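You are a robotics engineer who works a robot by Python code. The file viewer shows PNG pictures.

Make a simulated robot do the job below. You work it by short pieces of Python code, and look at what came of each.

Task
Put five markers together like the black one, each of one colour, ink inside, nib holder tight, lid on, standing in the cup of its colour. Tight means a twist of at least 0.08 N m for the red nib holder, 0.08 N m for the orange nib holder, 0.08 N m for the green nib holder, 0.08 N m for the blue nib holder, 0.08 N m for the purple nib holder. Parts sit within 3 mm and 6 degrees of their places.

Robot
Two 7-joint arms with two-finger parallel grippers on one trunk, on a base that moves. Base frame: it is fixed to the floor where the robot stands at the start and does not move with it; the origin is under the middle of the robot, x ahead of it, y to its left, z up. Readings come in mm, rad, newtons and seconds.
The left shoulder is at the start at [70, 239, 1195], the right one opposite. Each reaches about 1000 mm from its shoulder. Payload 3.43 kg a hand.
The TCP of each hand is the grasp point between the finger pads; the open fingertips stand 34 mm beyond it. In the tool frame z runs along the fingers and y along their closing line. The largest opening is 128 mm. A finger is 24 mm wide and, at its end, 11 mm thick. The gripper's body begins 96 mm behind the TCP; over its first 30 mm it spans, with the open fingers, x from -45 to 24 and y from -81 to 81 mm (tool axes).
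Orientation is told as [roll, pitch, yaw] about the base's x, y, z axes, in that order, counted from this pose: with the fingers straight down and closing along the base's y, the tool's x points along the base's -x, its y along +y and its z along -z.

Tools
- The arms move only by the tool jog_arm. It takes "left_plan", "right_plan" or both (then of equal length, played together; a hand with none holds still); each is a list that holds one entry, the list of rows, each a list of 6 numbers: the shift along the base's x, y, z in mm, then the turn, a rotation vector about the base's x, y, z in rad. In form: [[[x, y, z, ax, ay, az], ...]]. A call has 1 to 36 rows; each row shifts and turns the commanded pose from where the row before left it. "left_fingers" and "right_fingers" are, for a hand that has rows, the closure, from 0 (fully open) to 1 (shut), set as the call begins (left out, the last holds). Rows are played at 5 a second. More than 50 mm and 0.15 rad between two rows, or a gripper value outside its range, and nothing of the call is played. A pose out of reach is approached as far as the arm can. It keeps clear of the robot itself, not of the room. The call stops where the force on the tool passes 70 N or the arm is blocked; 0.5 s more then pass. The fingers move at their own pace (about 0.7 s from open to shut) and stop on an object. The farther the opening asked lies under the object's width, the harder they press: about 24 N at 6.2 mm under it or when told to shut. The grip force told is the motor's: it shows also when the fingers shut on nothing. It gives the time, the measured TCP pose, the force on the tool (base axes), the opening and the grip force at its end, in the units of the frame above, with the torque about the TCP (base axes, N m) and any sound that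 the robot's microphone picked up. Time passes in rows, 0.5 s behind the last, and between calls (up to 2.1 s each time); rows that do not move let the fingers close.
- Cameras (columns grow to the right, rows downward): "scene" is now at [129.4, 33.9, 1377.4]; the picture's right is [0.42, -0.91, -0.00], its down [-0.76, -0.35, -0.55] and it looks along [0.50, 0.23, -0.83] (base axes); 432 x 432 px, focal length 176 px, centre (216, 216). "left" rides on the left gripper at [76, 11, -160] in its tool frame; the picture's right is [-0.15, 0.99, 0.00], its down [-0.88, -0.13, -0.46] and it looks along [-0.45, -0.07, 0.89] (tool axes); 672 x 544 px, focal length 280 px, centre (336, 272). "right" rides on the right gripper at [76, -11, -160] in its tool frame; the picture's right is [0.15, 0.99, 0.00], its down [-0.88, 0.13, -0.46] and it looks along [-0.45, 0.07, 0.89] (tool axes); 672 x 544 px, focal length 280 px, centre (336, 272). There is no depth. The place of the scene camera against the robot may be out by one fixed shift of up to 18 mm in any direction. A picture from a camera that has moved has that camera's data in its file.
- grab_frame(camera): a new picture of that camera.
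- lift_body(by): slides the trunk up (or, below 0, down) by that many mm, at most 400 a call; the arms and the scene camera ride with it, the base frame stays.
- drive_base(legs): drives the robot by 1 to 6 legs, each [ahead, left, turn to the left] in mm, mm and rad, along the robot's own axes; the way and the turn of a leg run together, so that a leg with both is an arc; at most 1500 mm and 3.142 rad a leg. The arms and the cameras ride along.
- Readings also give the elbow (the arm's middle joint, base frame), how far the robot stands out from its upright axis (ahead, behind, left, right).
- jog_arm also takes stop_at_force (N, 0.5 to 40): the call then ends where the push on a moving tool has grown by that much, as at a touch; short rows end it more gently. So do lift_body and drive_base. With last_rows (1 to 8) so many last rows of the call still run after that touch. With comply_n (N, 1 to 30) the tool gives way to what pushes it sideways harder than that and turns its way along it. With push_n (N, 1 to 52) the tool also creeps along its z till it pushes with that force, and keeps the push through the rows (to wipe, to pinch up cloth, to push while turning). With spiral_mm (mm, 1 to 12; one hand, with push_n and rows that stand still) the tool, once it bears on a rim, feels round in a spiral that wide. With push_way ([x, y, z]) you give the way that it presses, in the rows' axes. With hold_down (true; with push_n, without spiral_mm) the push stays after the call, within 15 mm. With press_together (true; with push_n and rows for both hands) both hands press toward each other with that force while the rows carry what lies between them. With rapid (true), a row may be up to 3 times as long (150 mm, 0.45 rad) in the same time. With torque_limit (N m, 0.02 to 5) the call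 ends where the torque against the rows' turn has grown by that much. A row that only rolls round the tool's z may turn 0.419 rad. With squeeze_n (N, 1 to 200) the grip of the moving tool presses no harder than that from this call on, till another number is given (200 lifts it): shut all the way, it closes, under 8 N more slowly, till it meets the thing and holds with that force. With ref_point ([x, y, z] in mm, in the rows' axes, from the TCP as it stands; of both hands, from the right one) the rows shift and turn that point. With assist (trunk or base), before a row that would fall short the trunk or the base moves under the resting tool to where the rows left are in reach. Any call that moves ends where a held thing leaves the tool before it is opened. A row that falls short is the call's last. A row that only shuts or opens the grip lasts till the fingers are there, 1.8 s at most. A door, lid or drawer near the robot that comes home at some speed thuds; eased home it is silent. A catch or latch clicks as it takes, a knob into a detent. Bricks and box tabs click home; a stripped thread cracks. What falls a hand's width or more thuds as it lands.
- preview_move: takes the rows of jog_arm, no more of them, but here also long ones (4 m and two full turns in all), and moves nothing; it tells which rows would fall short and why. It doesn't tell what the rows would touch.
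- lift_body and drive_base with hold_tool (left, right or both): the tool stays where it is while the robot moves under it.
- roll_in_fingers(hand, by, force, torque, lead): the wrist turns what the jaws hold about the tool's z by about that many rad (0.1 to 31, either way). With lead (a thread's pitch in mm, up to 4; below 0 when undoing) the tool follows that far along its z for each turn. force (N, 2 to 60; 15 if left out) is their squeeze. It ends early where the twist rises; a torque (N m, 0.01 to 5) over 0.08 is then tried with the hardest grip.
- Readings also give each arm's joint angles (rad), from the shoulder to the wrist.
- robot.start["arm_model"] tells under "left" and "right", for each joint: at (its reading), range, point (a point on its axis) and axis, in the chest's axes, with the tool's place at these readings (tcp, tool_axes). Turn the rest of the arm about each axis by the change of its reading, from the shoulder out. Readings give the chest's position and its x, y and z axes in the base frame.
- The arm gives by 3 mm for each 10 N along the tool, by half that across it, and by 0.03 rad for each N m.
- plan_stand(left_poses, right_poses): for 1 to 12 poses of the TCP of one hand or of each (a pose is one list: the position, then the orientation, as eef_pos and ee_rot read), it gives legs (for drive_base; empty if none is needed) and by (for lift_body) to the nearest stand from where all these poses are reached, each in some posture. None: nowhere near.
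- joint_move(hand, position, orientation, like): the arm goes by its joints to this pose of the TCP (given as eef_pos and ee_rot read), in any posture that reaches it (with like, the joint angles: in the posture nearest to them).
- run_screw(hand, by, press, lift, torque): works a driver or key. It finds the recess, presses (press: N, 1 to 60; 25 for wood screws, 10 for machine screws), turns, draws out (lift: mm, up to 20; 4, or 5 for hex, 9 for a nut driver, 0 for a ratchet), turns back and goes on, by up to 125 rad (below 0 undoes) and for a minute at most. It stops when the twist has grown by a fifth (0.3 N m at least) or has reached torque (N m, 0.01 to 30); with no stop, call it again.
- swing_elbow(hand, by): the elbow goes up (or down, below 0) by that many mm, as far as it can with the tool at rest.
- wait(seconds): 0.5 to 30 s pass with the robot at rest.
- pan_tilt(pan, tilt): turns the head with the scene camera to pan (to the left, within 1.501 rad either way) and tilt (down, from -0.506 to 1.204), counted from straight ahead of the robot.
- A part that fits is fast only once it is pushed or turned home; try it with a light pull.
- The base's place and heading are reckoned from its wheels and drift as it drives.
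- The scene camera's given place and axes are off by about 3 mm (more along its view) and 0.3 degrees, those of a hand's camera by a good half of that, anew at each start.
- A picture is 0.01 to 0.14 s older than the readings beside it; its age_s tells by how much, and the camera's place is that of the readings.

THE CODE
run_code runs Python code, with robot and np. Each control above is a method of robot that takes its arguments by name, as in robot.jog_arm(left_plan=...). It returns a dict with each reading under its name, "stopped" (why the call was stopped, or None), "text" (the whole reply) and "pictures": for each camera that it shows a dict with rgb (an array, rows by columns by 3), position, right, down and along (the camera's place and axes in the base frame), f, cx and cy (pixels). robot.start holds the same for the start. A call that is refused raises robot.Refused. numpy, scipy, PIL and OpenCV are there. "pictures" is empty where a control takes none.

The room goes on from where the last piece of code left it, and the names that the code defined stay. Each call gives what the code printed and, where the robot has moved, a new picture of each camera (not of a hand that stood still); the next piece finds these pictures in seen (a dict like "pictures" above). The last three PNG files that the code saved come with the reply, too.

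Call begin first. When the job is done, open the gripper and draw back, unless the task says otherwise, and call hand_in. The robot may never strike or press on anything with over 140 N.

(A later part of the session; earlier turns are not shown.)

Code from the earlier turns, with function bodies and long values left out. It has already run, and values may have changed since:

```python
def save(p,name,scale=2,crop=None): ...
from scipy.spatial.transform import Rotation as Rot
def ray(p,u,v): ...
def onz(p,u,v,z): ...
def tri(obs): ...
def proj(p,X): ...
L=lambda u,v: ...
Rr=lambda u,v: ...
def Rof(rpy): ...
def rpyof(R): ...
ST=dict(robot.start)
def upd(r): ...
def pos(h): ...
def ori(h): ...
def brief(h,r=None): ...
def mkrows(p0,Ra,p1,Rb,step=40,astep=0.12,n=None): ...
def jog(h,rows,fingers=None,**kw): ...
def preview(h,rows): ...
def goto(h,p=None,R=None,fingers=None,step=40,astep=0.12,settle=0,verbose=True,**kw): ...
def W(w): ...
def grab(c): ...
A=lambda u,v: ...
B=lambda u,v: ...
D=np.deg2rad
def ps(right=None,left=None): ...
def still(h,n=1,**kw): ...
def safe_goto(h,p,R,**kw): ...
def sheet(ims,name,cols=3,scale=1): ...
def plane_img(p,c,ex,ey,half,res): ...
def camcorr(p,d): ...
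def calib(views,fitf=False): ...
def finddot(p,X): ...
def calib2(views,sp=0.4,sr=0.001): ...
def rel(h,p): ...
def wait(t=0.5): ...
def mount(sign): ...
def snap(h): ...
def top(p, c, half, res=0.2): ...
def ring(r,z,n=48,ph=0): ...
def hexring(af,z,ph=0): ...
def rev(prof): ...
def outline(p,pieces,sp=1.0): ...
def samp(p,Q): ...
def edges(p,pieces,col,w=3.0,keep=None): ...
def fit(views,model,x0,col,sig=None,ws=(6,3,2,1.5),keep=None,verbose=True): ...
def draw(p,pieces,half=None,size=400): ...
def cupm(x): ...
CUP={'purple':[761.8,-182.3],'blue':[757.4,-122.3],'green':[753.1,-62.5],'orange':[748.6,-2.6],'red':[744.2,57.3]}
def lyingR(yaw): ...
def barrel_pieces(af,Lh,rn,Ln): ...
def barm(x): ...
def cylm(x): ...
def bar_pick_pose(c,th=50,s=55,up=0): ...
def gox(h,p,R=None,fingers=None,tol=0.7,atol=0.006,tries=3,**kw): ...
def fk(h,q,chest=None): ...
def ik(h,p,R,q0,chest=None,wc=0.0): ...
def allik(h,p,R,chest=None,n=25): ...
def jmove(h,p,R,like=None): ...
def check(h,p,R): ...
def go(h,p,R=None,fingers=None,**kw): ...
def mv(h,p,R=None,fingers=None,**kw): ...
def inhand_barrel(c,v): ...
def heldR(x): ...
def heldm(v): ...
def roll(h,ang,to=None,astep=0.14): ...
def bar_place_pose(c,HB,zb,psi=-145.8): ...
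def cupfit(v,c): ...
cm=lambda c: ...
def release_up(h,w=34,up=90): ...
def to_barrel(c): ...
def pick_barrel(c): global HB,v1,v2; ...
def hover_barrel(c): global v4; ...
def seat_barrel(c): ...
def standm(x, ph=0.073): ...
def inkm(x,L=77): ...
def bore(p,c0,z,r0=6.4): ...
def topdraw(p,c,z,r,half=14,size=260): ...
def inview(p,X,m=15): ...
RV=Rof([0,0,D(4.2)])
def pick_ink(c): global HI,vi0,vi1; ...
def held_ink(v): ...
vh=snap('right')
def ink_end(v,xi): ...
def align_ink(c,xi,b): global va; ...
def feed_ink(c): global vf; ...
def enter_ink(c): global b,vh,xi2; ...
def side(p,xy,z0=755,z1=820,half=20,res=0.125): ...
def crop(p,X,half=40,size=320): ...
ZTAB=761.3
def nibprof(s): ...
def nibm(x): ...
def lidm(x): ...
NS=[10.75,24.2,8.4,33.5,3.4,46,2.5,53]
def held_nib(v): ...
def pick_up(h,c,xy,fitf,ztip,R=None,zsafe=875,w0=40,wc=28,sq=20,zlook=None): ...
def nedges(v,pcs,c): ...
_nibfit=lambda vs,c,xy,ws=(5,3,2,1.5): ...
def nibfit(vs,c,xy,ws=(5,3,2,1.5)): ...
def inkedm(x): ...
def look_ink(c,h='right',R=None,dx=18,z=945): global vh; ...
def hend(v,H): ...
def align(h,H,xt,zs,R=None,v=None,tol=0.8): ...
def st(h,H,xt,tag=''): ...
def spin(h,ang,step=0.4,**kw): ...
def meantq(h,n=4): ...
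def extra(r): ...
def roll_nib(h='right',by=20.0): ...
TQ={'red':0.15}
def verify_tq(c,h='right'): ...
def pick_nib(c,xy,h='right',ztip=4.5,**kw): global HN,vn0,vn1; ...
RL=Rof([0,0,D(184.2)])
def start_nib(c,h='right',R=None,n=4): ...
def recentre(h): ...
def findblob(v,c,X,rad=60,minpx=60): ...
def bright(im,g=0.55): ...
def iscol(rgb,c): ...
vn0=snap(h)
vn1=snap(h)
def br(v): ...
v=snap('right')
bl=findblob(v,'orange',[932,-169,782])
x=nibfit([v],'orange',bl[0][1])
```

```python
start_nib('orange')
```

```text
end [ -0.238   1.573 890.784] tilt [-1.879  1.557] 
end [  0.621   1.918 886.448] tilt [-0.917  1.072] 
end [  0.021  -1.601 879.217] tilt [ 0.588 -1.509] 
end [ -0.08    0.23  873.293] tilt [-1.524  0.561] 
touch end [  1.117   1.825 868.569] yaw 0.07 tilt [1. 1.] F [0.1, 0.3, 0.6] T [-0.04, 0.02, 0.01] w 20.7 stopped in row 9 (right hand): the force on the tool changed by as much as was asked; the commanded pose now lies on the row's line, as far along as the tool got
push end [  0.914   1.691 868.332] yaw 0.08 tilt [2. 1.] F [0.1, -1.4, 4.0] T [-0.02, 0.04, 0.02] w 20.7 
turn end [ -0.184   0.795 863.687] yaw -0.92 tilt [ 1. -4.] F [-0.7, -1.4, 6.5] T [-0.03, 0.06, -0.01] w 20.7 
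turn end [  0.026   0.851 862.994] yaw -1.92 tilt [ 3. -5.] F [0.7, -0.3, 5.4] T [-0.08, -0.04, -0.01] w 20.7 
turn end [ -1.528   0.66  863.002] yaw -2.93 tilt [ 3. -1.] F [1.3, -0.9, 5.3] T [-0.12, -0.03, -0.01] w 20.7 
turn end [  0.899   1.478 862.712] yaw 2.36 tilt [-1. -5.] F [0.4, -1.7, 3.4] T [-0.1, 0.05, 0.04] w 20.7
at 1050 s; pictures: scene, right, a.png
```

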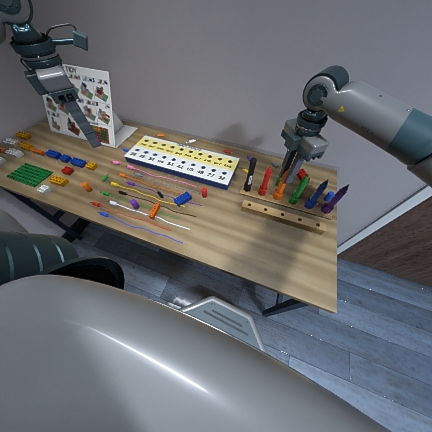

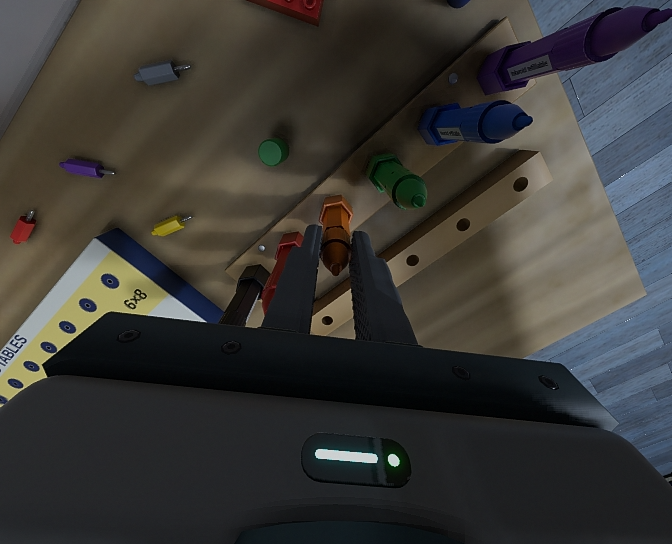

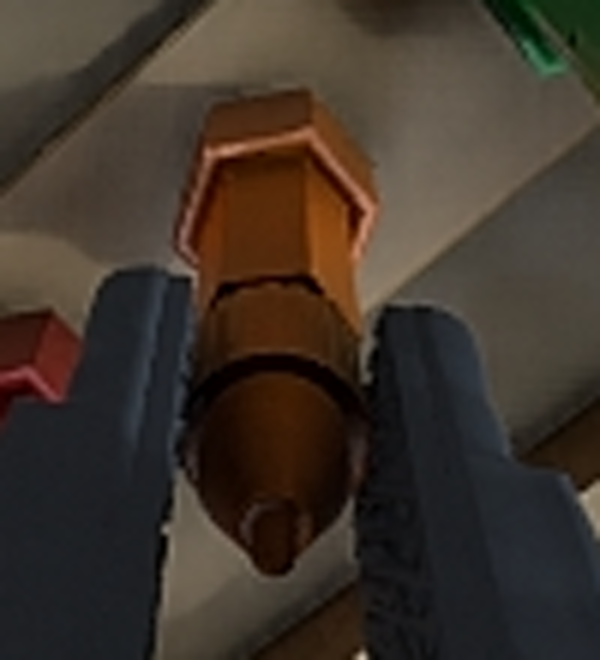

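```python
jog('right',[[0,-0.5,0.8,0,0,0],[0]*6])
r=roll_nib()
assert r['stopped']
verify_tq('orange'); print(TQ)
```

```text
| fingers rolled: 15.132
   | strokes: 7
   | stopped: the twist at the wrist rose to the torque asked for
roll end [ -0.705  -0.901 858.142] yaw -2.83 tilt [-18.  -8.] F [-0.3, -0.5, 0.2] T [-0.03, 0.01, -0.01] w 34.0 the twist at the wrist rose to the torque asked for
grip end [ -0.839  -0.098 858.415] yaw -2.83 tilt [-12.  -8.] F [-0.4, -0.5, -0.1] T [-0.03, 0.07, 0.02] w 20.6 
  -2.86 0.0 [-0.9, -1.0, 0.3] 20.6
  -2.89 0.14 [-0.4, -1.7, 0.4] 20.6
held 0.1575 [0.18, 0.13, 0.14, 0.18] zero -0.013333333333333334
right t 1117.4 p [749.4  -3.  986.4] rpy [ 0.001 -0.011 -2.895] F [-0.5, -0.2, -0.6] T [0.03, 0.03, -0.01] w 33.8 gf 0.2 stop None
{'red': 0.15, 'blue': 0.1275, 'green': 0.175, 'purple': 0.1875, 'orange': 0.1575}
at 1117 s; pictures: scene, right, a.png
```

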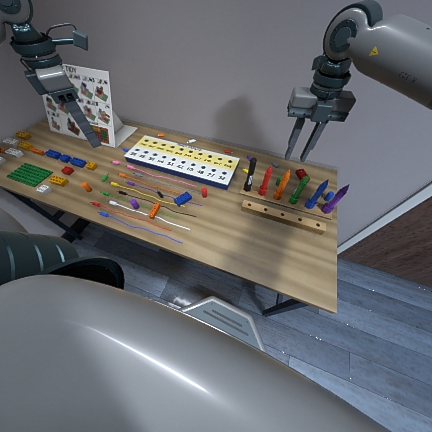

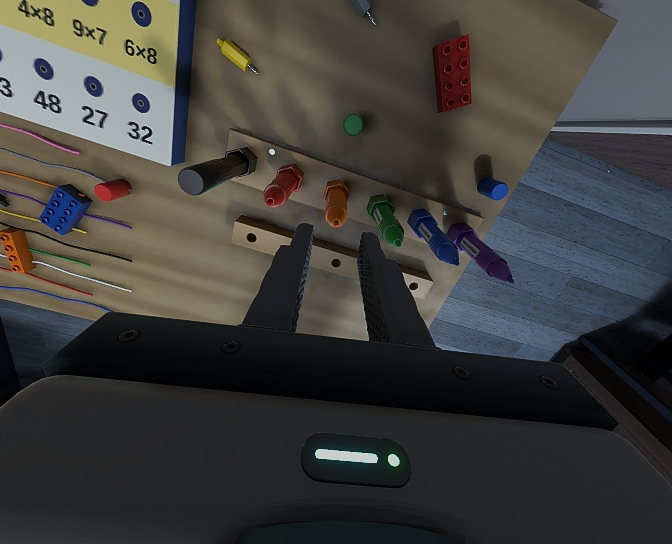

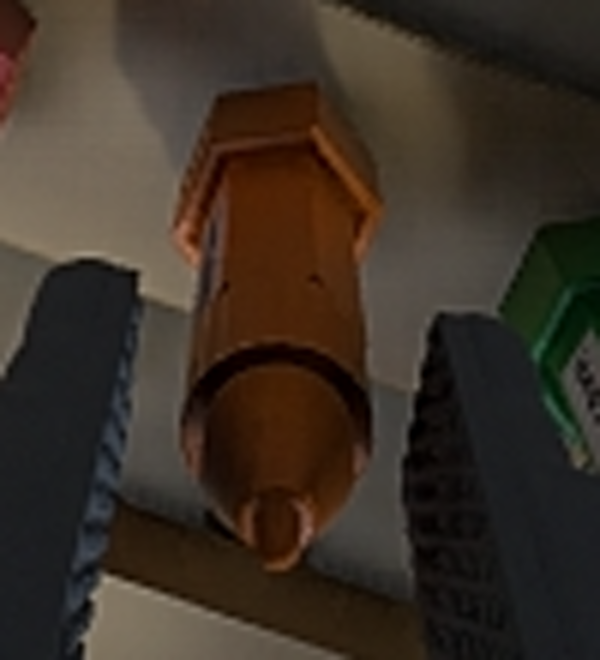

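```python
mv('right',[620,-20,990],Rof(D([0,0,-86])),0.6,verbose=False)
SV=[]
for y in (-40,-160,-250):
    mv('right',[603-0.07*(y+40),y,880],Rof(D([0,0,-86])),settle=1,verbose=False); SV.append(snap('right'))
sheet([np.rot90(bright(p['rgb'][20:400,440:672],0.7)) for p in SV],'a.png',1,3)
def markm(x): # xy at the nib holder's base, z of that base, lean
    Rl=Rot.from_rotvec([-x[4],x[3],0]).as_matrix()
    return [P@Rl.T+x[:3] for P in rev(nibprof(NS))]
for c in CUP: fit(SV+[vh][:0],markm,[*CUP[c],855.5,0,0],c,sig=[.7,1.5,3,.005,.005],keep=lambda P:P[2]>862,ws=(4,3,2,1.5))
```

```text
purple [ 758.831 -183.042  857.446    0.019    0.001] n [0, 155, 212] med 0.31
blue [ 754.576 -123.743  858.56     0.014   -0.004] n [0, 187, 54] med 0.23
green [752.937 -64.65  856.441   0.      0.009] n [140, 135, 0] med 0.3
orange [747.985  -4.315 857.413   0.011  -0.   ] n [178, 0, 0] med 0.27
red [743.919  55.755 857.145   0.     -0.008] n [144, 0, 0] med 0.19
at 1124 s; pictures: scene, right
```

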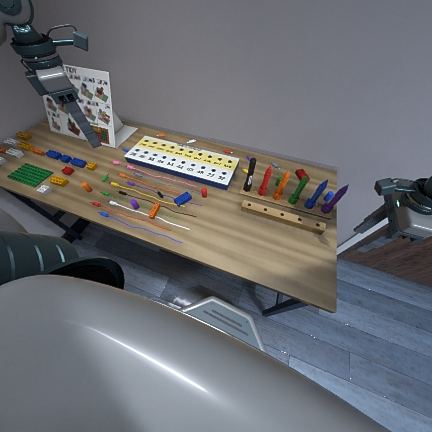

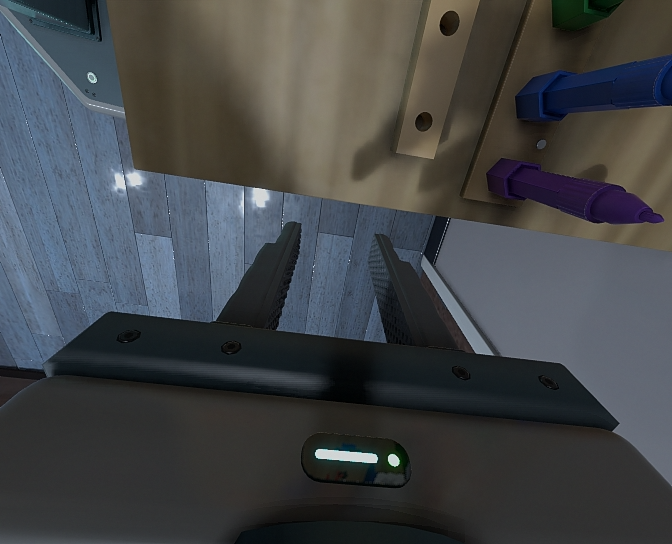

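```python
sheet([bright(p['rgb'][20:400,440:672],0.7) for p in SV],'c.png',3,2.8)
```

```text
at 1124 s; pictures: c.png
```

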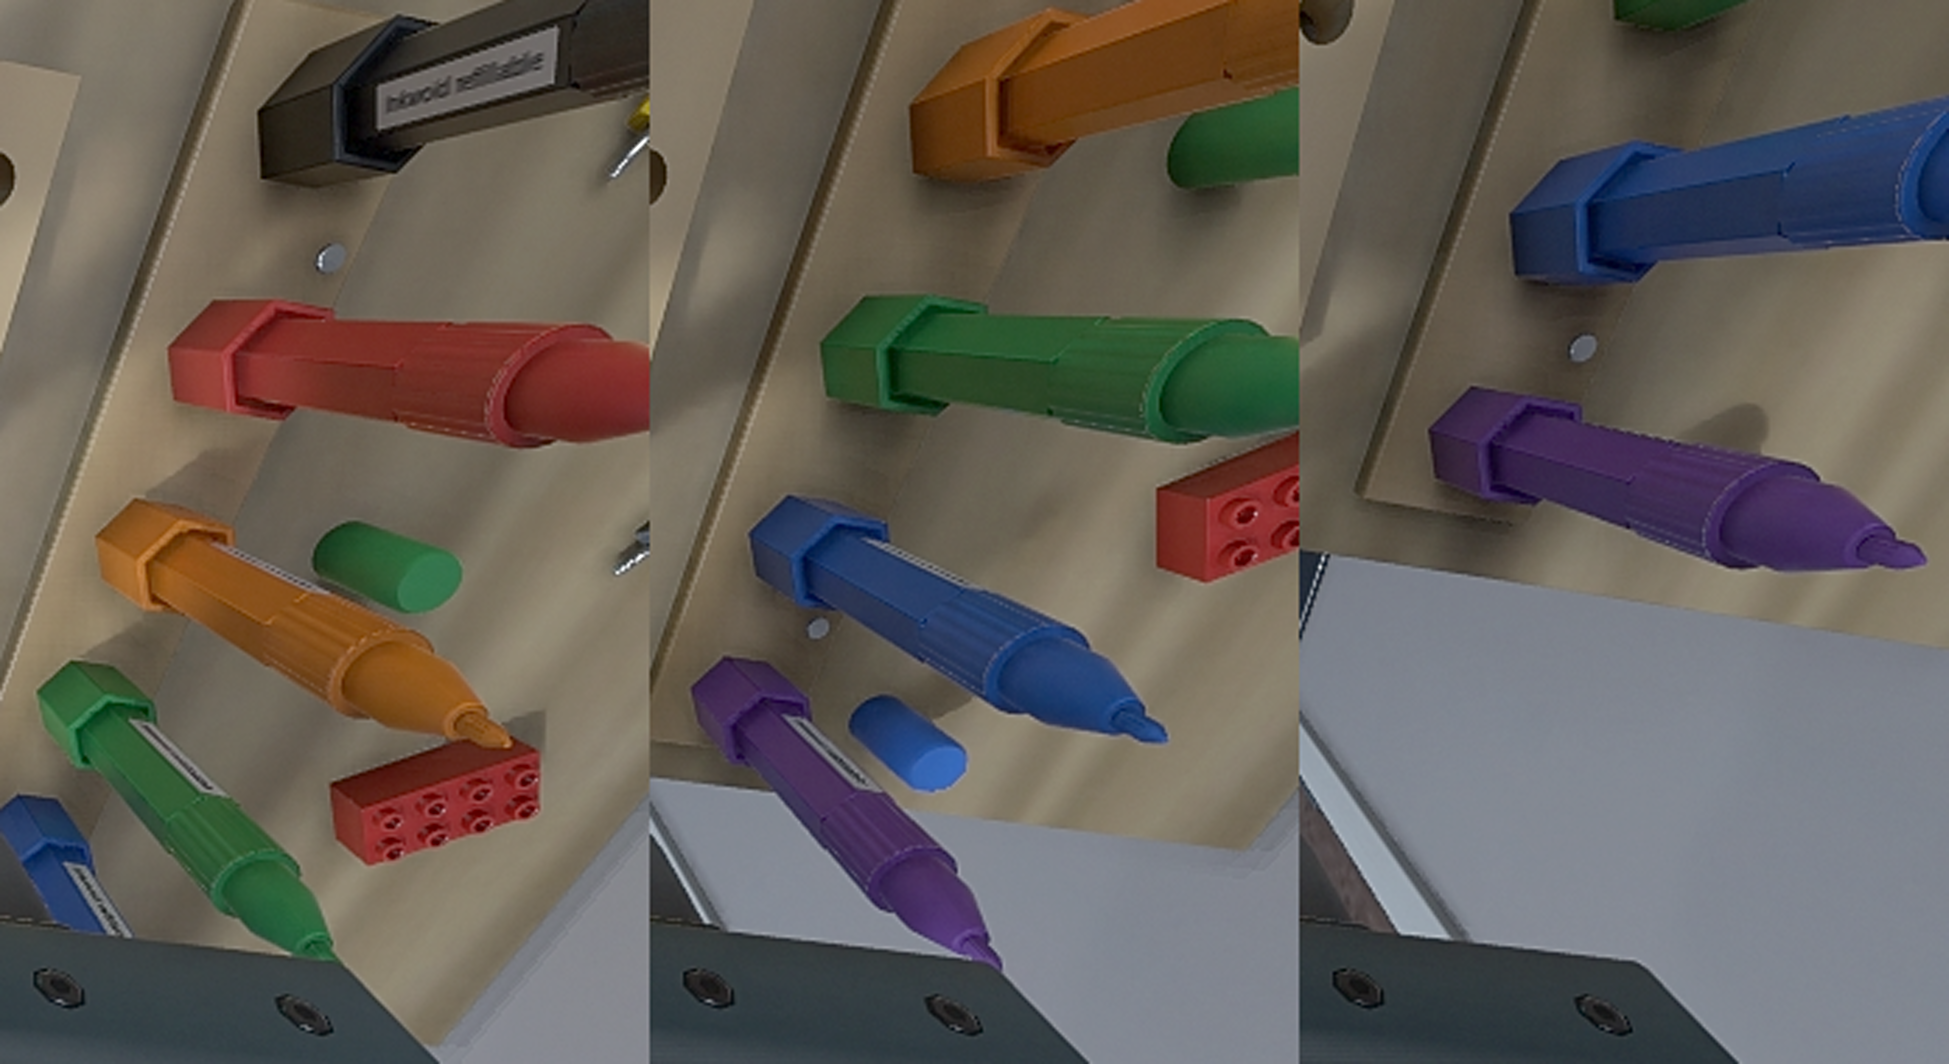

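```python
LR,LH=10.7,36.4
def lidfit(vs,c,xy,ws=(5,3,2,1.5)):
    m=lambda x:lidm([x[0],x[1],LR,LH])
    x=fit(vs,m,xy,c,sig=[4,4],ws=ws); n=nedges(vs[0],m(x),c)
    if n<25:
        save(vs[0],'a.png',2,(0,0,672,400)); raise RuntimeError('part not seen (%d edges)'%n)
    return x
def held_lid(v):
    def m(x):
        Rl=Rot.from_rotvec([x[4],x[3],0]).as_matrix()@np.diag([1,-1,-1.])
        return [(np.vstack([ring(LR,0),ring(LR,LH)])@Rl.T+x[:3])@v['R'].T+v['tcp_cam']]
    return m
def pick_lid(c,xy,h,R,ztip=11):
    global HL,vn0,vn1
    mv(h,[*xy,985],R,W(40),verbose=False); mv(h,[*xy,890],R,settle=1,verbose=False); v=snap(h)
    bl=findblob(v,c,[*xy,780],rad=25); print(bl)
    x=lidfit([v],c,bl[0][1])
    vn0,vn1,x=pick_up(h,c,x,lidfit,ztip,R=R,zlook=850,sq=24)
    assert 19.5<ST[h+'_grip_width']<22.5
    b=vn0['R'].T@(np.r_[x,ZTAB]-vn0['tcp']); a=vn0['R'].T@[0,0,1]; print('in hand',b,a)
    jog(h,[[0,0,40,0,0,0]]*3+[[0]*6]); vn1=snap(h)
    HL=fit([vn1],held_lid(vn1),[b[0],0,b[2],-a[0],0],c,sig=[1,.5,.4,.01,.005],ws=(3,2,1.5))
    sheet([draw(br(q),held_lid(q)(HL),size=400) for q in (vn0,vn1)],'a.png',2)
ZB=855.8
def tipm(x): return markm([x[0],x[1],ZB,0,0])
def look_tip(c,h,R,dx=24,z=975):
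    global vh
    d=-R[:2,0]*dx
    mv(h,[*(np.array(CUP[c])+d),max(995,pos(h)[2])],R,verbose=False)
    v=go(h,[*(np.array(CUP[c])+d),z],R,tol=3,atol=0.006,tries=2); vh=v
    x=fit([v],tipm,np.array(CUP[c])+[0,.5],c,sig=[3,3],keep=lambda P:P[2]>875,ws=(3,2,1.5)); print('target',x-CUP[c])
    sheet([draw(br(v),tipm(x),half=35,size=500)],'b.png',1)
    assert nedges(v,tipm(x),c)>20 and np.linalg.norm(x-CUP[c])<4
    return x
RF=Rof([0,0,D(-175.8)])
mv('right',[620,-250,1000],verbose=False); mv('right',[760,-220,1000],RF,W(40),verbose=False); print(ST['right_joint angles'])
pick_lid('blue',[828.3,-185.4],'right',RF)
xt=look_tip('blue','right',RF)
```

```text
[1.719, 0.653, -1.504, 1.602, -1.45, 1.728, 0.894]
[(np.float64(0.9414292686016702), array([ 827.179, -186.582]), 602)]
blue [ 828.189 -186.288] n [89] med 0.1
  at [ 828.813 -186.256  850.05 ] err [-0.624 -0.032 -0.05 ] aerr [-1.59  -0.368 -2.677] w 39.7 F [0.4, -0.7, -0.1] stop None
blue [ 829.559 -185.867] n [105] med 0.12
moved [1.37  0.421]
off [-0.926 -0.376]
blue [ 828.706 -185.311] n [124] med 0.15
off [ 0.73  -0.195 -9.404]
right t 1139.4 p [ 831.2 -185.5  805.7] rpy [ 0.002 -0.001 -3.072] F [-0.8, 0.2, 0.6] T [0.02, 0.0, -0.02] w 21.2 gf 23.4 stop None
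right t 1140.8 p [ 831.7 -185.8  869.7] rpy [ 0.002 -0.005 -3.073] F [0.5, -0.5, -0.2] T [0.0, 0.01, 0.03] w 21.2 gf 24.0 stop None
in hand [-0.818  0.256 43.965] [-0.003  0.001 -1.   ]
blue [-0.433  0.04  43.954 -0.016  0.008] n [101] med 0.29
  at [ 732.502 -127.752  973.972] err [0.813 1.694 1.028] aerr [-0.778  1.896 -3.512] w 21.2 F [-0.5, -0.1, -0.2] stop None
blue [ 756.664 -123.644] n [65] med 0.12
target [-0.586  0.656]
at 1144 s; pictures: scene, right, a.png, b.png
```

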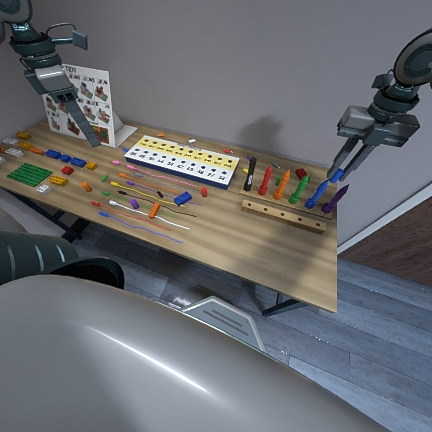

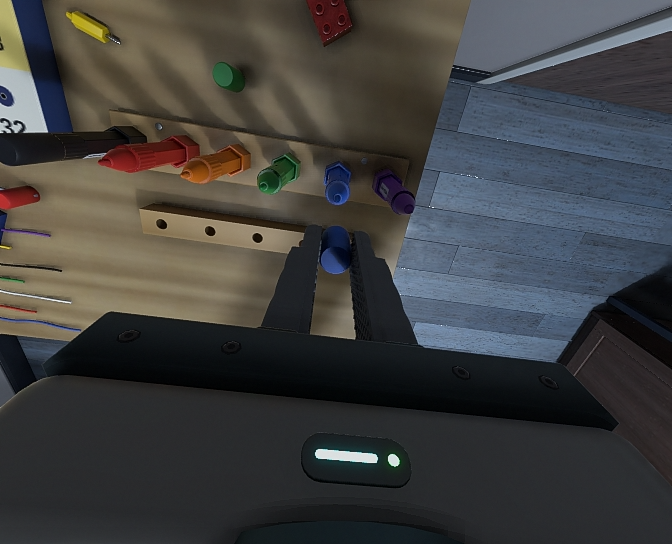

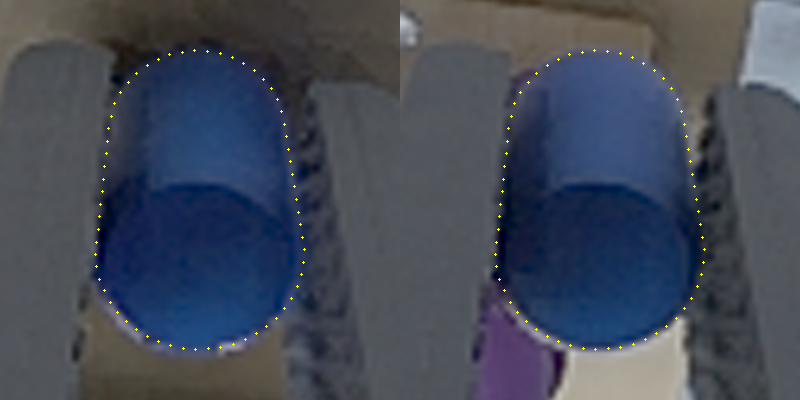

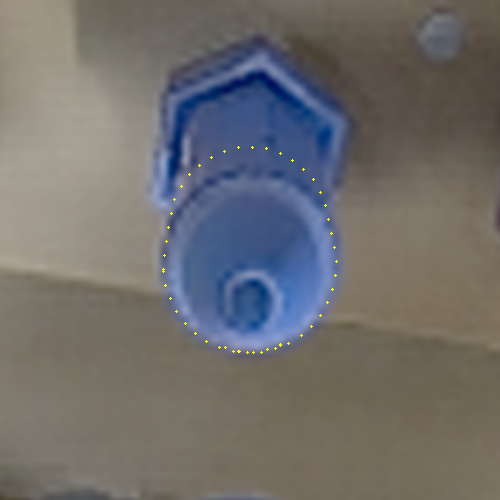

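```python
def set_lid(c,h,R):
    v=align(h,HL,xt,[920,914,904,897],v=vh,R=R)
    r=jog(h,[[0,0,-1,0,0,0]]*22,stop_at_force=4); v=st(h,HL,xt,'touch'); extra(r)
    save(bright(v['rgb'],0.7),'a.png',6,(290,180,390,290)); return v
v=set_lid('blue','right',RF)
```

```text
end [ -1.704   1.398 919.862] tilt [8.323 3.677] 
end [ -1.267   1.962 915.133] tilt [-2.217 -1.094] 
end [ -1.632   0.352 902.975] tilt [-2.496 -2.307] 
end [  0.16  -1.04 899.16] tilt [-1.604  6.497] 
touch end [ -1.633   0.372 881.698] yaw -3.06 tilt [-1.  6.] F [-0.3, 0.0, 0.8] T [0.02, -0.03, 0.01] w 21.2 stopped in row 20 (right hand): the force on the tool changed by as much as was asked; the commanded pose now lies on the row's line, as far along as the tool got
   | heard: snap
   | stopped in row 20 (right hand): the force on the tool changed by as much as was asked; the commanded pose now lies on the row's line, as far along as the tool got
at 1153 s; pictures: scene, right, a.png
```

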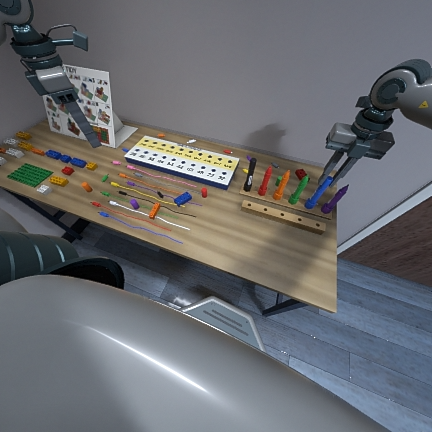

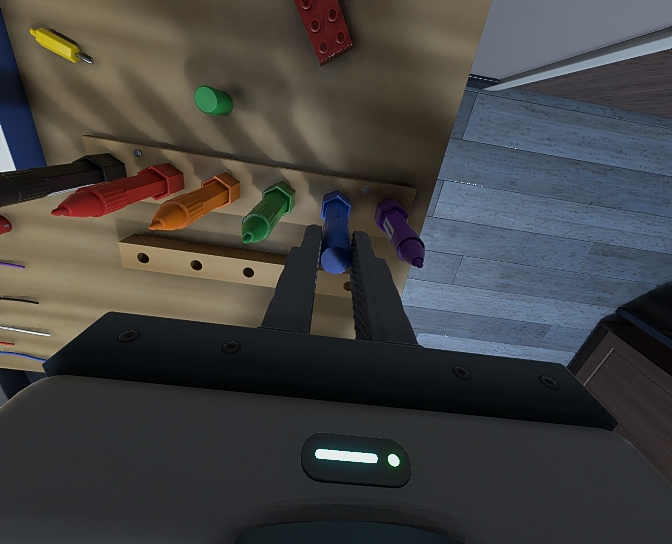

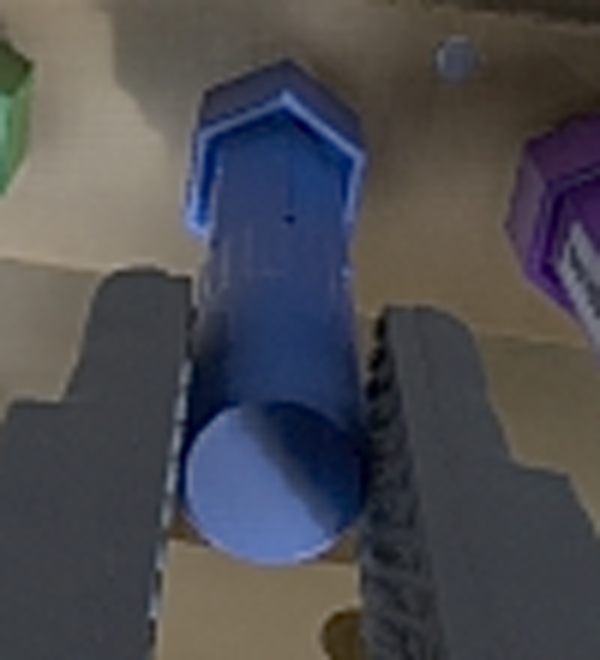

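```python
def finish_lid(c,h,R):
    r=still(h,6,push_n=12); v=st(h,HL,xt,'press'); extra(r)
    jog(h,[[0,0,1.5,0,0,0]]); still(h,4,fingers=W(33))
    jog(h,[[0,0,10,0,0,0]]*2+[[0,0,25,0,0,0]]); brief(h)
def touch_top(h,xy,R,F=3,press=0):
    if pos(h)[2]<962: mv(h,[*pos(h)[:2],968],R,verbose=False)
    if ST[h+'_grip_width']>2: still(h,5,fingers=1.0)
    mv(h,[*xy,970],R,verbose=False); mv(h,[*xy,960],R,settle=1,verbose=False)
    r=jog(h,[[0,0,-1,0,0,0]]*15,stop_at_force=F); v=snap(h); z=v['tcp'][2]-34; extra(r) if 'heard' in r['text'] else None
    if press:
        r=still(h,8,push_n=press); extra(r); print('  pressed',ST[h+'_wrist_force'],snap(h)['tcp'][2]-34)
    jog(h,[[0,0,10,0,0,0]]*2); return z
finish_lid('blue','right',RF)
print('blue top',touch_top('right',CUP['blue'],RF,press=18))
print('blue top',touch_top('right',CUP['blue'],RF))
print('black top',touch_top('right',[739.7,115.1],RF))
```

```text
press end [ -0.818  -1.022 880.644] yaw -3.06 tilt [1. 6.] F [-0.1, -0.2, 11.8] T [-0.03, -0.02, -0.01] w 21.2 
right t 1157.4 p [ 758.3 -123.4  965.2] rpy [-0.006  0.001 -3.063] F [-0.1, 0.1, -0.2] T [0.03, 0.03, -0.02] w 32.7 gf 0.1 stop None
  pressed [0.0, 0.1, 17.4] 917.0198136419124
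blue top 917.7670571121057
blue top 917.8921825619412
black top 916.5435865819004
at 1177 s; pictures: scene, right
```

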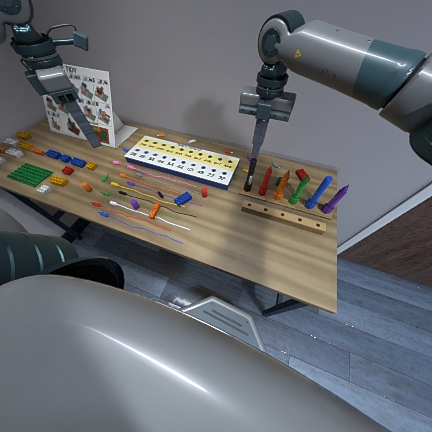

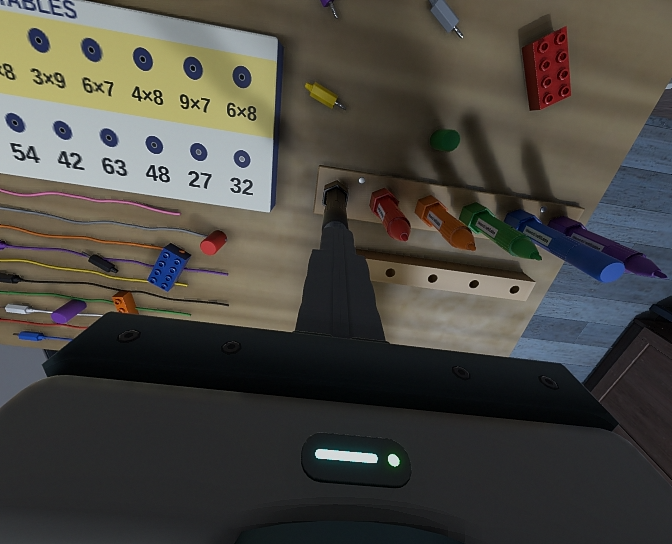

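```python
pick_lid('green',[827.0,7.4],'right',RF)
xt=look_tip('green','right',RF)
v=set_lid('green','right',RF)
```

```text
[(np.float64(1.5504029814907987), array([825.576,   7.945]), 645)]
green [827.075   8.289] n [81] med 0.3
  at [825.682   8.201 850.767] err [ 1.393  0.088 -0.767] aerr [-1.921  4.46  -0.543] w 39.9 F [0.2, -0.1, 0.0] stop None
green [826.116   8.256] n [89] med 0.27
moved [-0.96  -0.033]
off [-0.305  1.126]
green [826.413   8.065] n [76] med 0.29
off [ 0.2   -1.588 -8.53 ]
right t 1187.7 p [828.8   9.8 805.5] rpy [ 0.002  0.001 -3.067] F [0.2, -0.8, -0.2] T [0.0, -0.03, -0.05] w 21.0 gf 24.4 stop None
right t 1189.2 p [827.6   9.  869.1] rpy [ 0.002  0.001 -3.067] F [-0.1, -0.2, -0.6] T [0.02, 0.02, 0.0] w 21.0 gf 23.9 stop None
in hand [-2.151  0.749 44.269] [ 0.001  0.001 -1.   ]
green [-0.623 -0.078 44.461 -0.    -0.008] n [92] med 0.33
  at [727.215 -65.969 975.046] err [ 1.799 -0.289 -0.046] aerr [-0.469  0.011  0.687] w 21.0 F [0.4, -0.3, 0.4] stop None
green [751.72  -64.412] n [61] med 0.11
target [-1.23   0.088]
end [  1.375  -0.362 921.554] tilt [0.434 3.277] 
end [  0.461   0.974 914.224] tilt [-0.7    4.127] 
end [  0.556  -0.462 904.041] tilt [-2.249  4.206] 
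end [  1.051  -0.011 896.088] tilt [-1.297  2.994] 
touch end [ -0.76   -0.828 879.755] yaw -3.07 tilt [2. 4.] F [0.7, 1.7, -0.1] T [0.03, -0.13, 0.01] w 21.0 stopped in row 20 (right hand): the force on the tool changed by as much as was asked; the commanded pose now lies on the row's line, as far along as the tool got
   | heard: snap
   | stopped in row 20 (right hand): the force on the tool changed by as much as was asked; the commanded pose now lies on the row's line, as far along as the tool got
at 1201 s; pictures: scene, right, b.png, a.png
```

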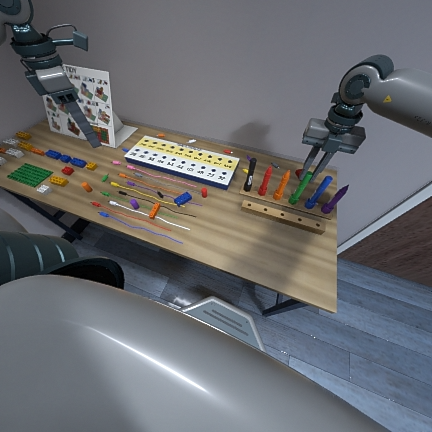

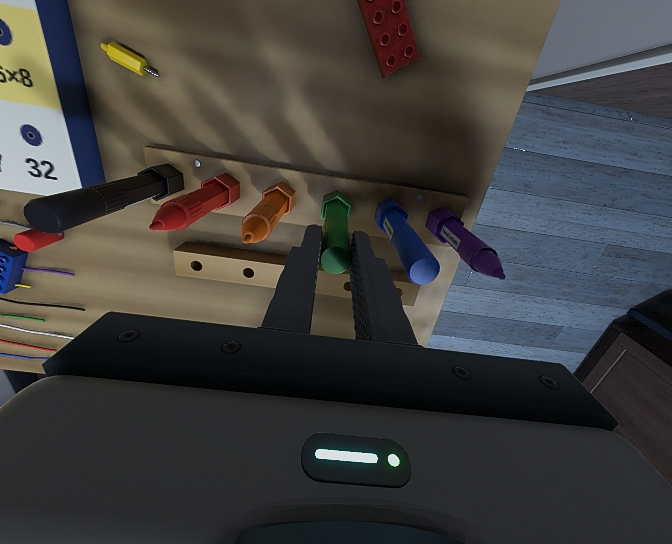

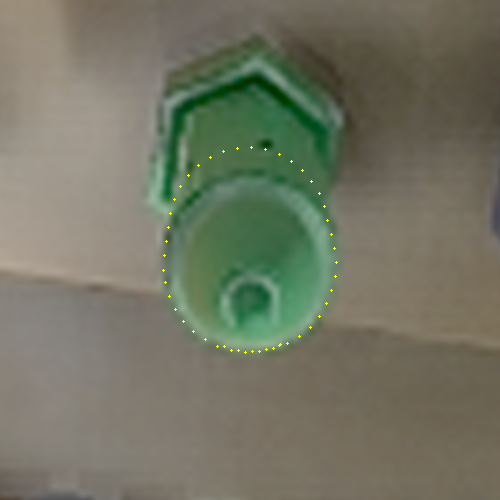

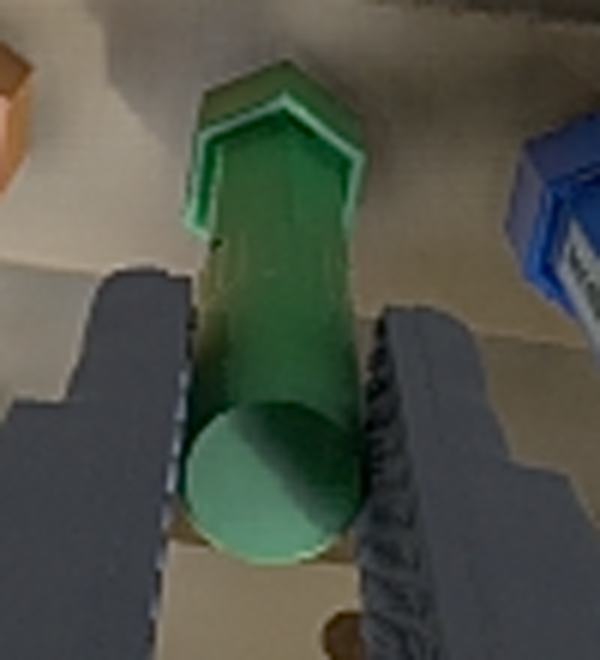

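```python
finish_lid('green','right',RF)
mv('right',[720,-150,1000],verbose=False); mv('right',[600,-420,980],Rof(D([0,0,-86])),verbose=False)
upd(robot.lift_body(by=140)); print(ST['chest position'],pos('left'))
mv('left',[620,300,1000],RL,W(40),verbose=False)
pick_lid('red',[642.5,260],'left',RL)
xt=look_tip('red','left',RL)
v=set_lid('red','left',RL)
```

```text
press end [ -0.566   0.258 879.705] yaw -3.07 tilt [4. 8.] F [1.0, 0.7, 12.3] T [0.03, -0.05, 0.0] w 21.0 
right t 1205.2 p [753.2 -64.5 965. ] rpy [-0.003 -0.004 -3.067] F [0.5, 0.8, 0.0] T [-0.03, -0.04, -0.01] w 33.1 gf 0.1 stop None
[120.7, 0.6, 1262.5] [ 521.2  539.4 1170.1]
[(np.float64(1.1443403819717362), array([641.744, 258.438]), 570)]
red [643.1   258.349] n [79] med 0.17
  at [642.506 257.91  849.816] err [0.594 0.439 0.184] aerr [-3.619 -1.44  -5.929] w 39.5 F [0.3, 0.0, -0.9] stop None
red [642.971 260.355] n [87] med 0.13
moved [-0.129  2.006]
off [-1.694  0.763]
red [643.39  259.406] n [90] med 0.12
off [ 1.792 -0.692 -8.18 ]
left t 1225.4 p [645.7 260.5 806.8] rpy [ 0.004  0.001 -3.072] F [1.8, 0.7, 2.8] T [0.01, -0.07, 0.01] w 20.9 gf 23.9 stop None
left t 1226.9 p [644.4 261.3 869.7] rpy [ 0.004  0.    -3.072] F [0.1, 0.0, 0.5] T [0.0, 0.03, -0.01] w 20.9 gf 24.0 stop None
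in hand [-0.733  0.381 45.481] [-0.001  0.    -1.   ]
red [-0.572 -0.14  45.585 -0.019  0.002] n [89] med 0.14
  at [719.372  54.647 975.968] err [ 0.742 -1.105 -0.968] aerr [-0.853  2.216  2.1  ] w 20.9 F [0.8, -0.1, 0.7] stop None
red [743.749  55.478] n [52] med 0.13
target [-0.301  0.178]
end [  1.037  -1.441 920.461] tilt [3.307 0.036] 
end [  0.861  -0.182 912.568] tilt [1.926 0.288] 
end [ -0.87    1.203 904.642] tilt [-0.09   3.214] 
end [  0.361  -1.671 897.647] tilt [1.019 1.684] 
touch end [ -0.248  -1.094 881.374] yaw -3.07 tilt [-1.  3.] F [-0.4, 0.3, -0.4] T [-0.04, -0.03, -0.01] w 20.9 stopped in row 20 (left hand): the force on the tool changed by as much as was asked; the commanded pose now lies on the row's line, as far along as the tool got
   | heard: snap
   | stopped in row 20 (left hand): the force on the tool changed by as much as was asked; the commanded pose now lies on the row's line, as far along as the tool got
at 1240 s; pictures: scene, right, left, b.png, a.png
```

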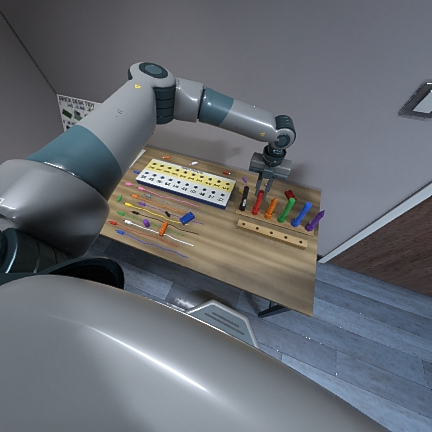

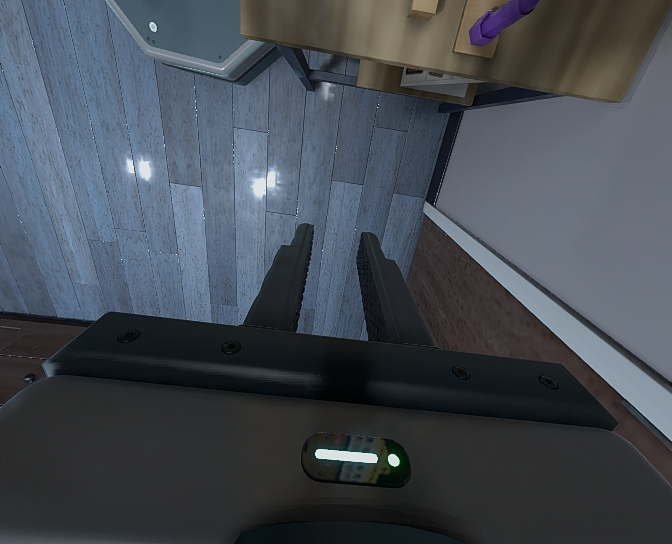

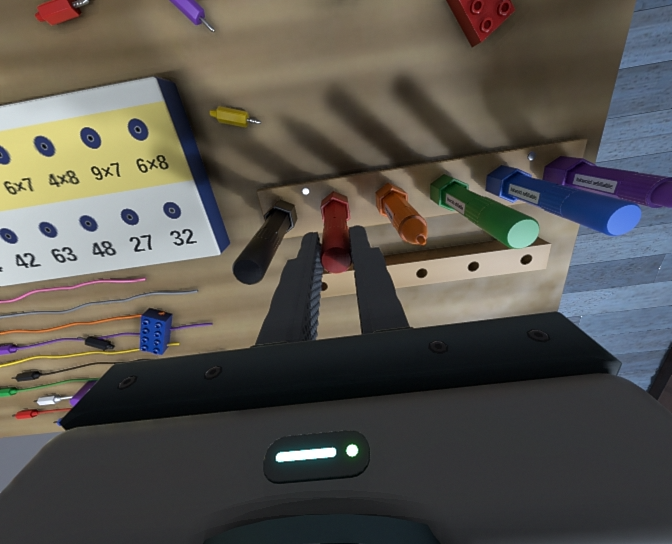

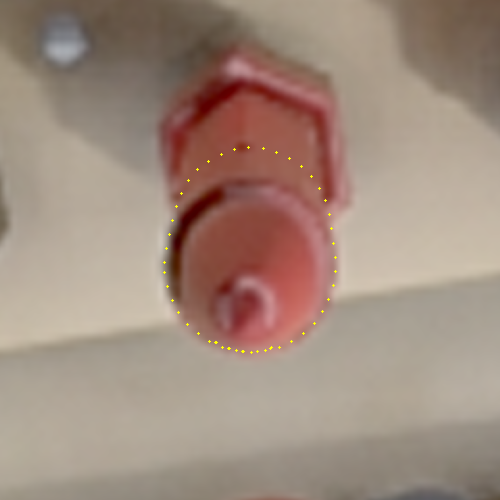

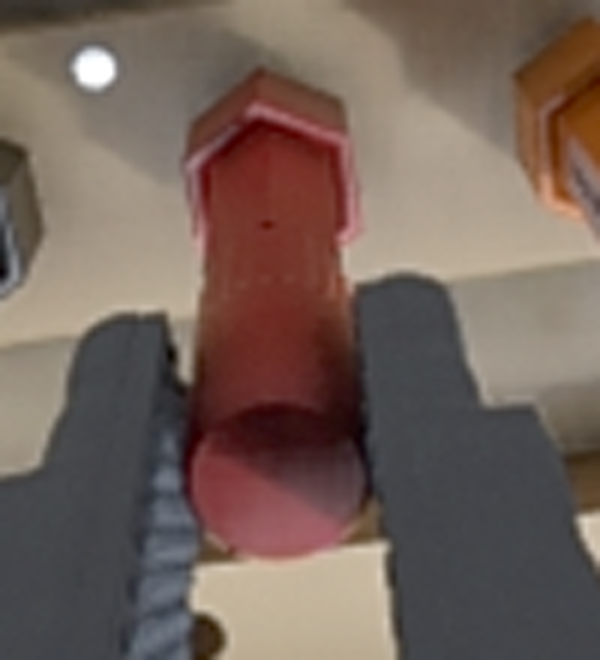

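```python
finish_lid('red','left',RL)
mv('left',[700,70,1000],RL,verbose=False); mv('left',[580,450,1000],RL,verbose=False)
pick_lid('orange',[469.5,698.9],'left',RL)
mv('left',[620,380,1000],RL,verbose=False)
xt=look_tip('orange','left',RL)
v=set_lid('orange','left',RL)
```

```text
press end [  0.079  -0.999 881.08 ] yaw -3.07 tilt [1. 2.] F [-0.4, 0.5, 13.2] T [0.04, 0.11, 0.0] w 20.9 
left t 1244.6 p [743.9  55.3 967. ] rpy [-0.002 -0.001 -3.069] F [0.3, -0.4, 0.3] T [-0.02, -0.02, -0.03] w 33.0 gf 0.1 stop None
[(np.float64(2.038438492325088), array([469.479, 700.365]), 630)]
orange [470.318 699.852] n [86] med 0.14
  at [471.401 699.453 850.174] err [-1.083  0.399 -0.174] aerr [1.487 4.505 0.623] w 40.3 F [0.1, 1.2, -0.7] stop None
orange [470.87  699.151] n [94] med 0.22
moved [ 0.552 -0.701]
off [-1.307 -2.946]
orange [469.609 699.203] n [95] med 0.18
off [ 0.369  0.251 -9.862]
left t 1260.7 p [471.9 699.  807.2] rpy [-0.002 -0.009 -3.069] F [-0.1, -0.1, 0.8] T [0.0, 0.02, -0.01] w 21.0 gf 24.0 stop None
left t 1262.2 p [471.2 699.2 869.8] rpy [-0.002 -0.009 -3.069] F [0.3, 0.0, -0.1] T [0.0, 0.01, -0.01] w 21.0 gf 24.0 stop None
in hand [-1.344 -0.981 46.157] [-0.01  -0.001 -1.   ]
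orange [-0.357 -0.135 46.273 -0.01   0.003] n [82] med 0.13
  at [724.371  -5.646 975.56 ] err [ 0.144 -0.712 -0.56 ] aerr [-0.501 -0.236  0.418] w 21.0 F [0.2, 0.1, 0.3] stop None
orange [748.82   -3.936] n [58] med 0.37
target [0.37  0.664]
end [ -0.634   0.05  919.362] tilt [0.88  0.465] 
end [  1.11    1.386 914.946] tilt [1.089 0.557] 
end [ -1.106  -0.42  904.778] tilt [ 0.565 -0.885] 
end [ -1.096   1.561 895.514] tilt [ 0.093 -0.945] 
touch end [ -0.846  -0.427 879.905] yaw -3.07 tilt [-3. -4.] F [-0.8, -0.4, 0.7] T [-0.09, 0.02, 0.02] w 21.0 stopped in row 20 (left hand): the force on the tool changed by as much as was asked; the commanded pose now lies on the row's line, as far along as the tool got
   | heard: snap
   | stopped in row 20 (left hand): the force on the tool changed by as much as was asked; the commanded pose now lies on the row's line, as far along as the tool got
at 1280 s; pictures: scene, left, b.png, a.png
```

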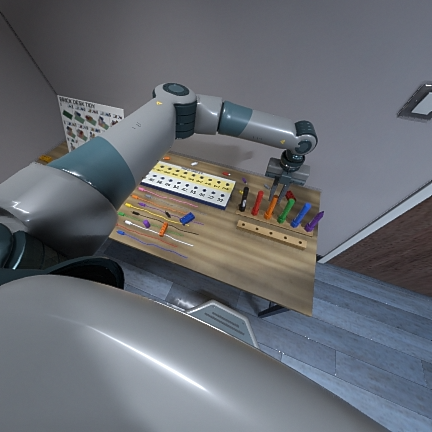

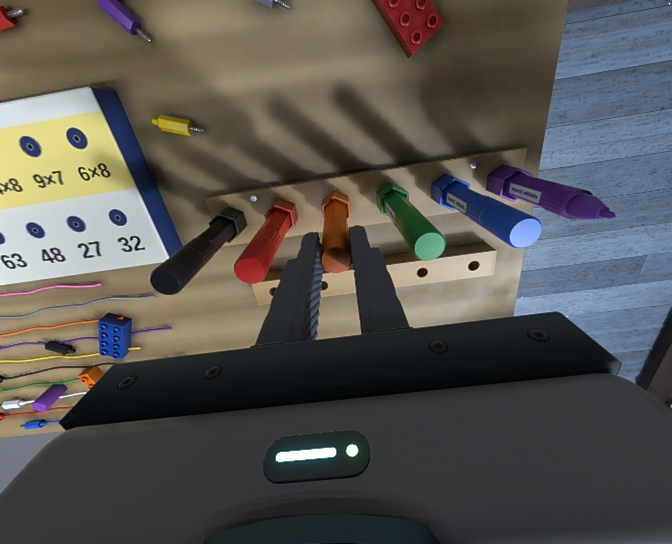

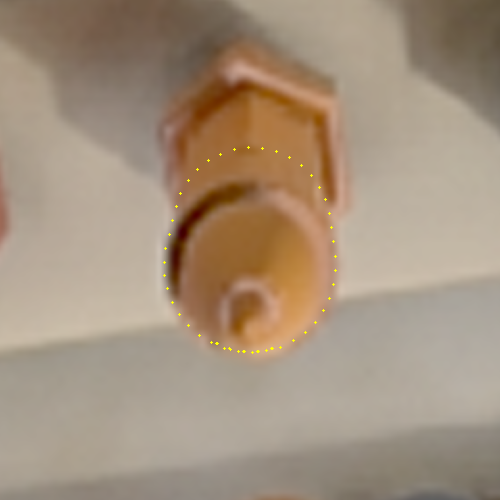

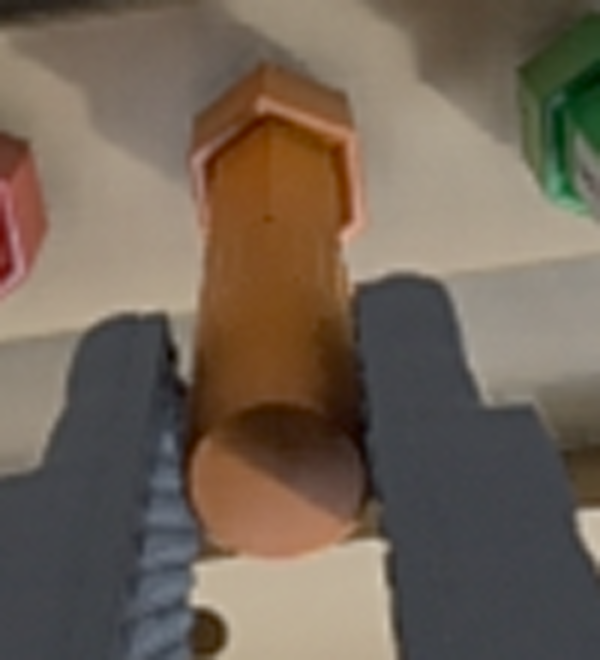

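```python
finish_lid('orange','left',RL)
mv('left',[700,20,1000],RL,verbose=False); mv('left',[580,400,1000],RL,verbose=False)
pick_lid('purple',[482,474],'left',RL)
mv('left',[620,200,1000],RL,verbose=False)
xt=look_tip('purple','left',RL)
v=set_lid('purple','left',RL)
```

```text
press end [ -0.468  -0.596 879.647] yaw -3.07 tilt [-3. -4.] F [-1.4, -0.3, 12.6] T [-0.08, 0.18, 0.03] w 21.0 
left t 1284.2 p [750.9  -2.  967.8] rpy [ 0.     0.001 -3.069] F [-0.3, -0.2, 0.0] T [0.0, -0.03, -0.01] w 32.9 gf 0.2 stop None
[(np.float64(3.4135839340139347), array([481.35 , 470.232]), 556)]
purple [483.19  470.271] n [73] med 0.2
  at [482.527 469.772 850.154] err [ 0.664  0.499 -0.154] aerr [-2.298 -2.542 -2.864] w 39.9 F [0.6, -0.7, -0.5] stop None
purple [482.868 470.854] n [86] med 0.23
moved [-0.322  0.583]
off [-0.601  1.013]
purple [484.084 470.474] n [89] med 0.17
off [ 1.017 -0.643 -9.529]
left t 1299.5 p [484.  472.  805.9] rpy [-0.002 -0.005 -3.077] F [0.0, 0.7, -0.3] T [-0.03, 0.03, 0.0] w 21.2 gf 24.2 stop None
left t 1301.0 p [485.1 471.8 868.7] rpy [-0.002 -0.003 -3.077] F [0.9, -0.5, -0.3] T [0.02, -0.02, 0.02] w 21.2 gf 23.8 stop None
in hand [ 0.784  0.615 44.83 ] [-0.005  0.    -1.   ]
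purple [ 0.271 -0.104 44.825 -0.012 -0.001] n [88] med 0.21
  at [ 738.351 -185.403  974.561] err [-0.636 -0.655  0.439] aerr [-0.676 -4.124 -2.725] w 21.2 F [-0.5, -0.5, -0.6] stop None
purple [ 762.912 -183.784] n [69] med 0.14
target [1.262 0.516]
end [ -1.46    0.056 919.925] tilt [-2.81   5.469] 
end [ -0.563   0.383 913.746] tilt [ 2.972 -0.555] 
end [  0.179   0.858 904.246] tilt [1.737 0.556] 
end [ -0.942  -0.458 897.357] tilt [ 0.193 -0.639] 
touch end [ -1.172  -0.066 879.66 ] yaw -3.07 tilt [-4. -3.] F [-1.0, -1.1, 0.9] T [-0.08, 0.14, 0.05] w 21.2 stopped in row 20 (left hand): the force on the tool changed by as much as was asked; the commanded pose now lies on the row's line, as far along as the tool got
   | heard: snap
   | stopped in row 20 (left hand): the force on the tool changed by as much as was asked; the commanded pose now lies on the row's line, as far along as the tool got
at 1317 s; pictures: scene, left, b.png, a.png
```

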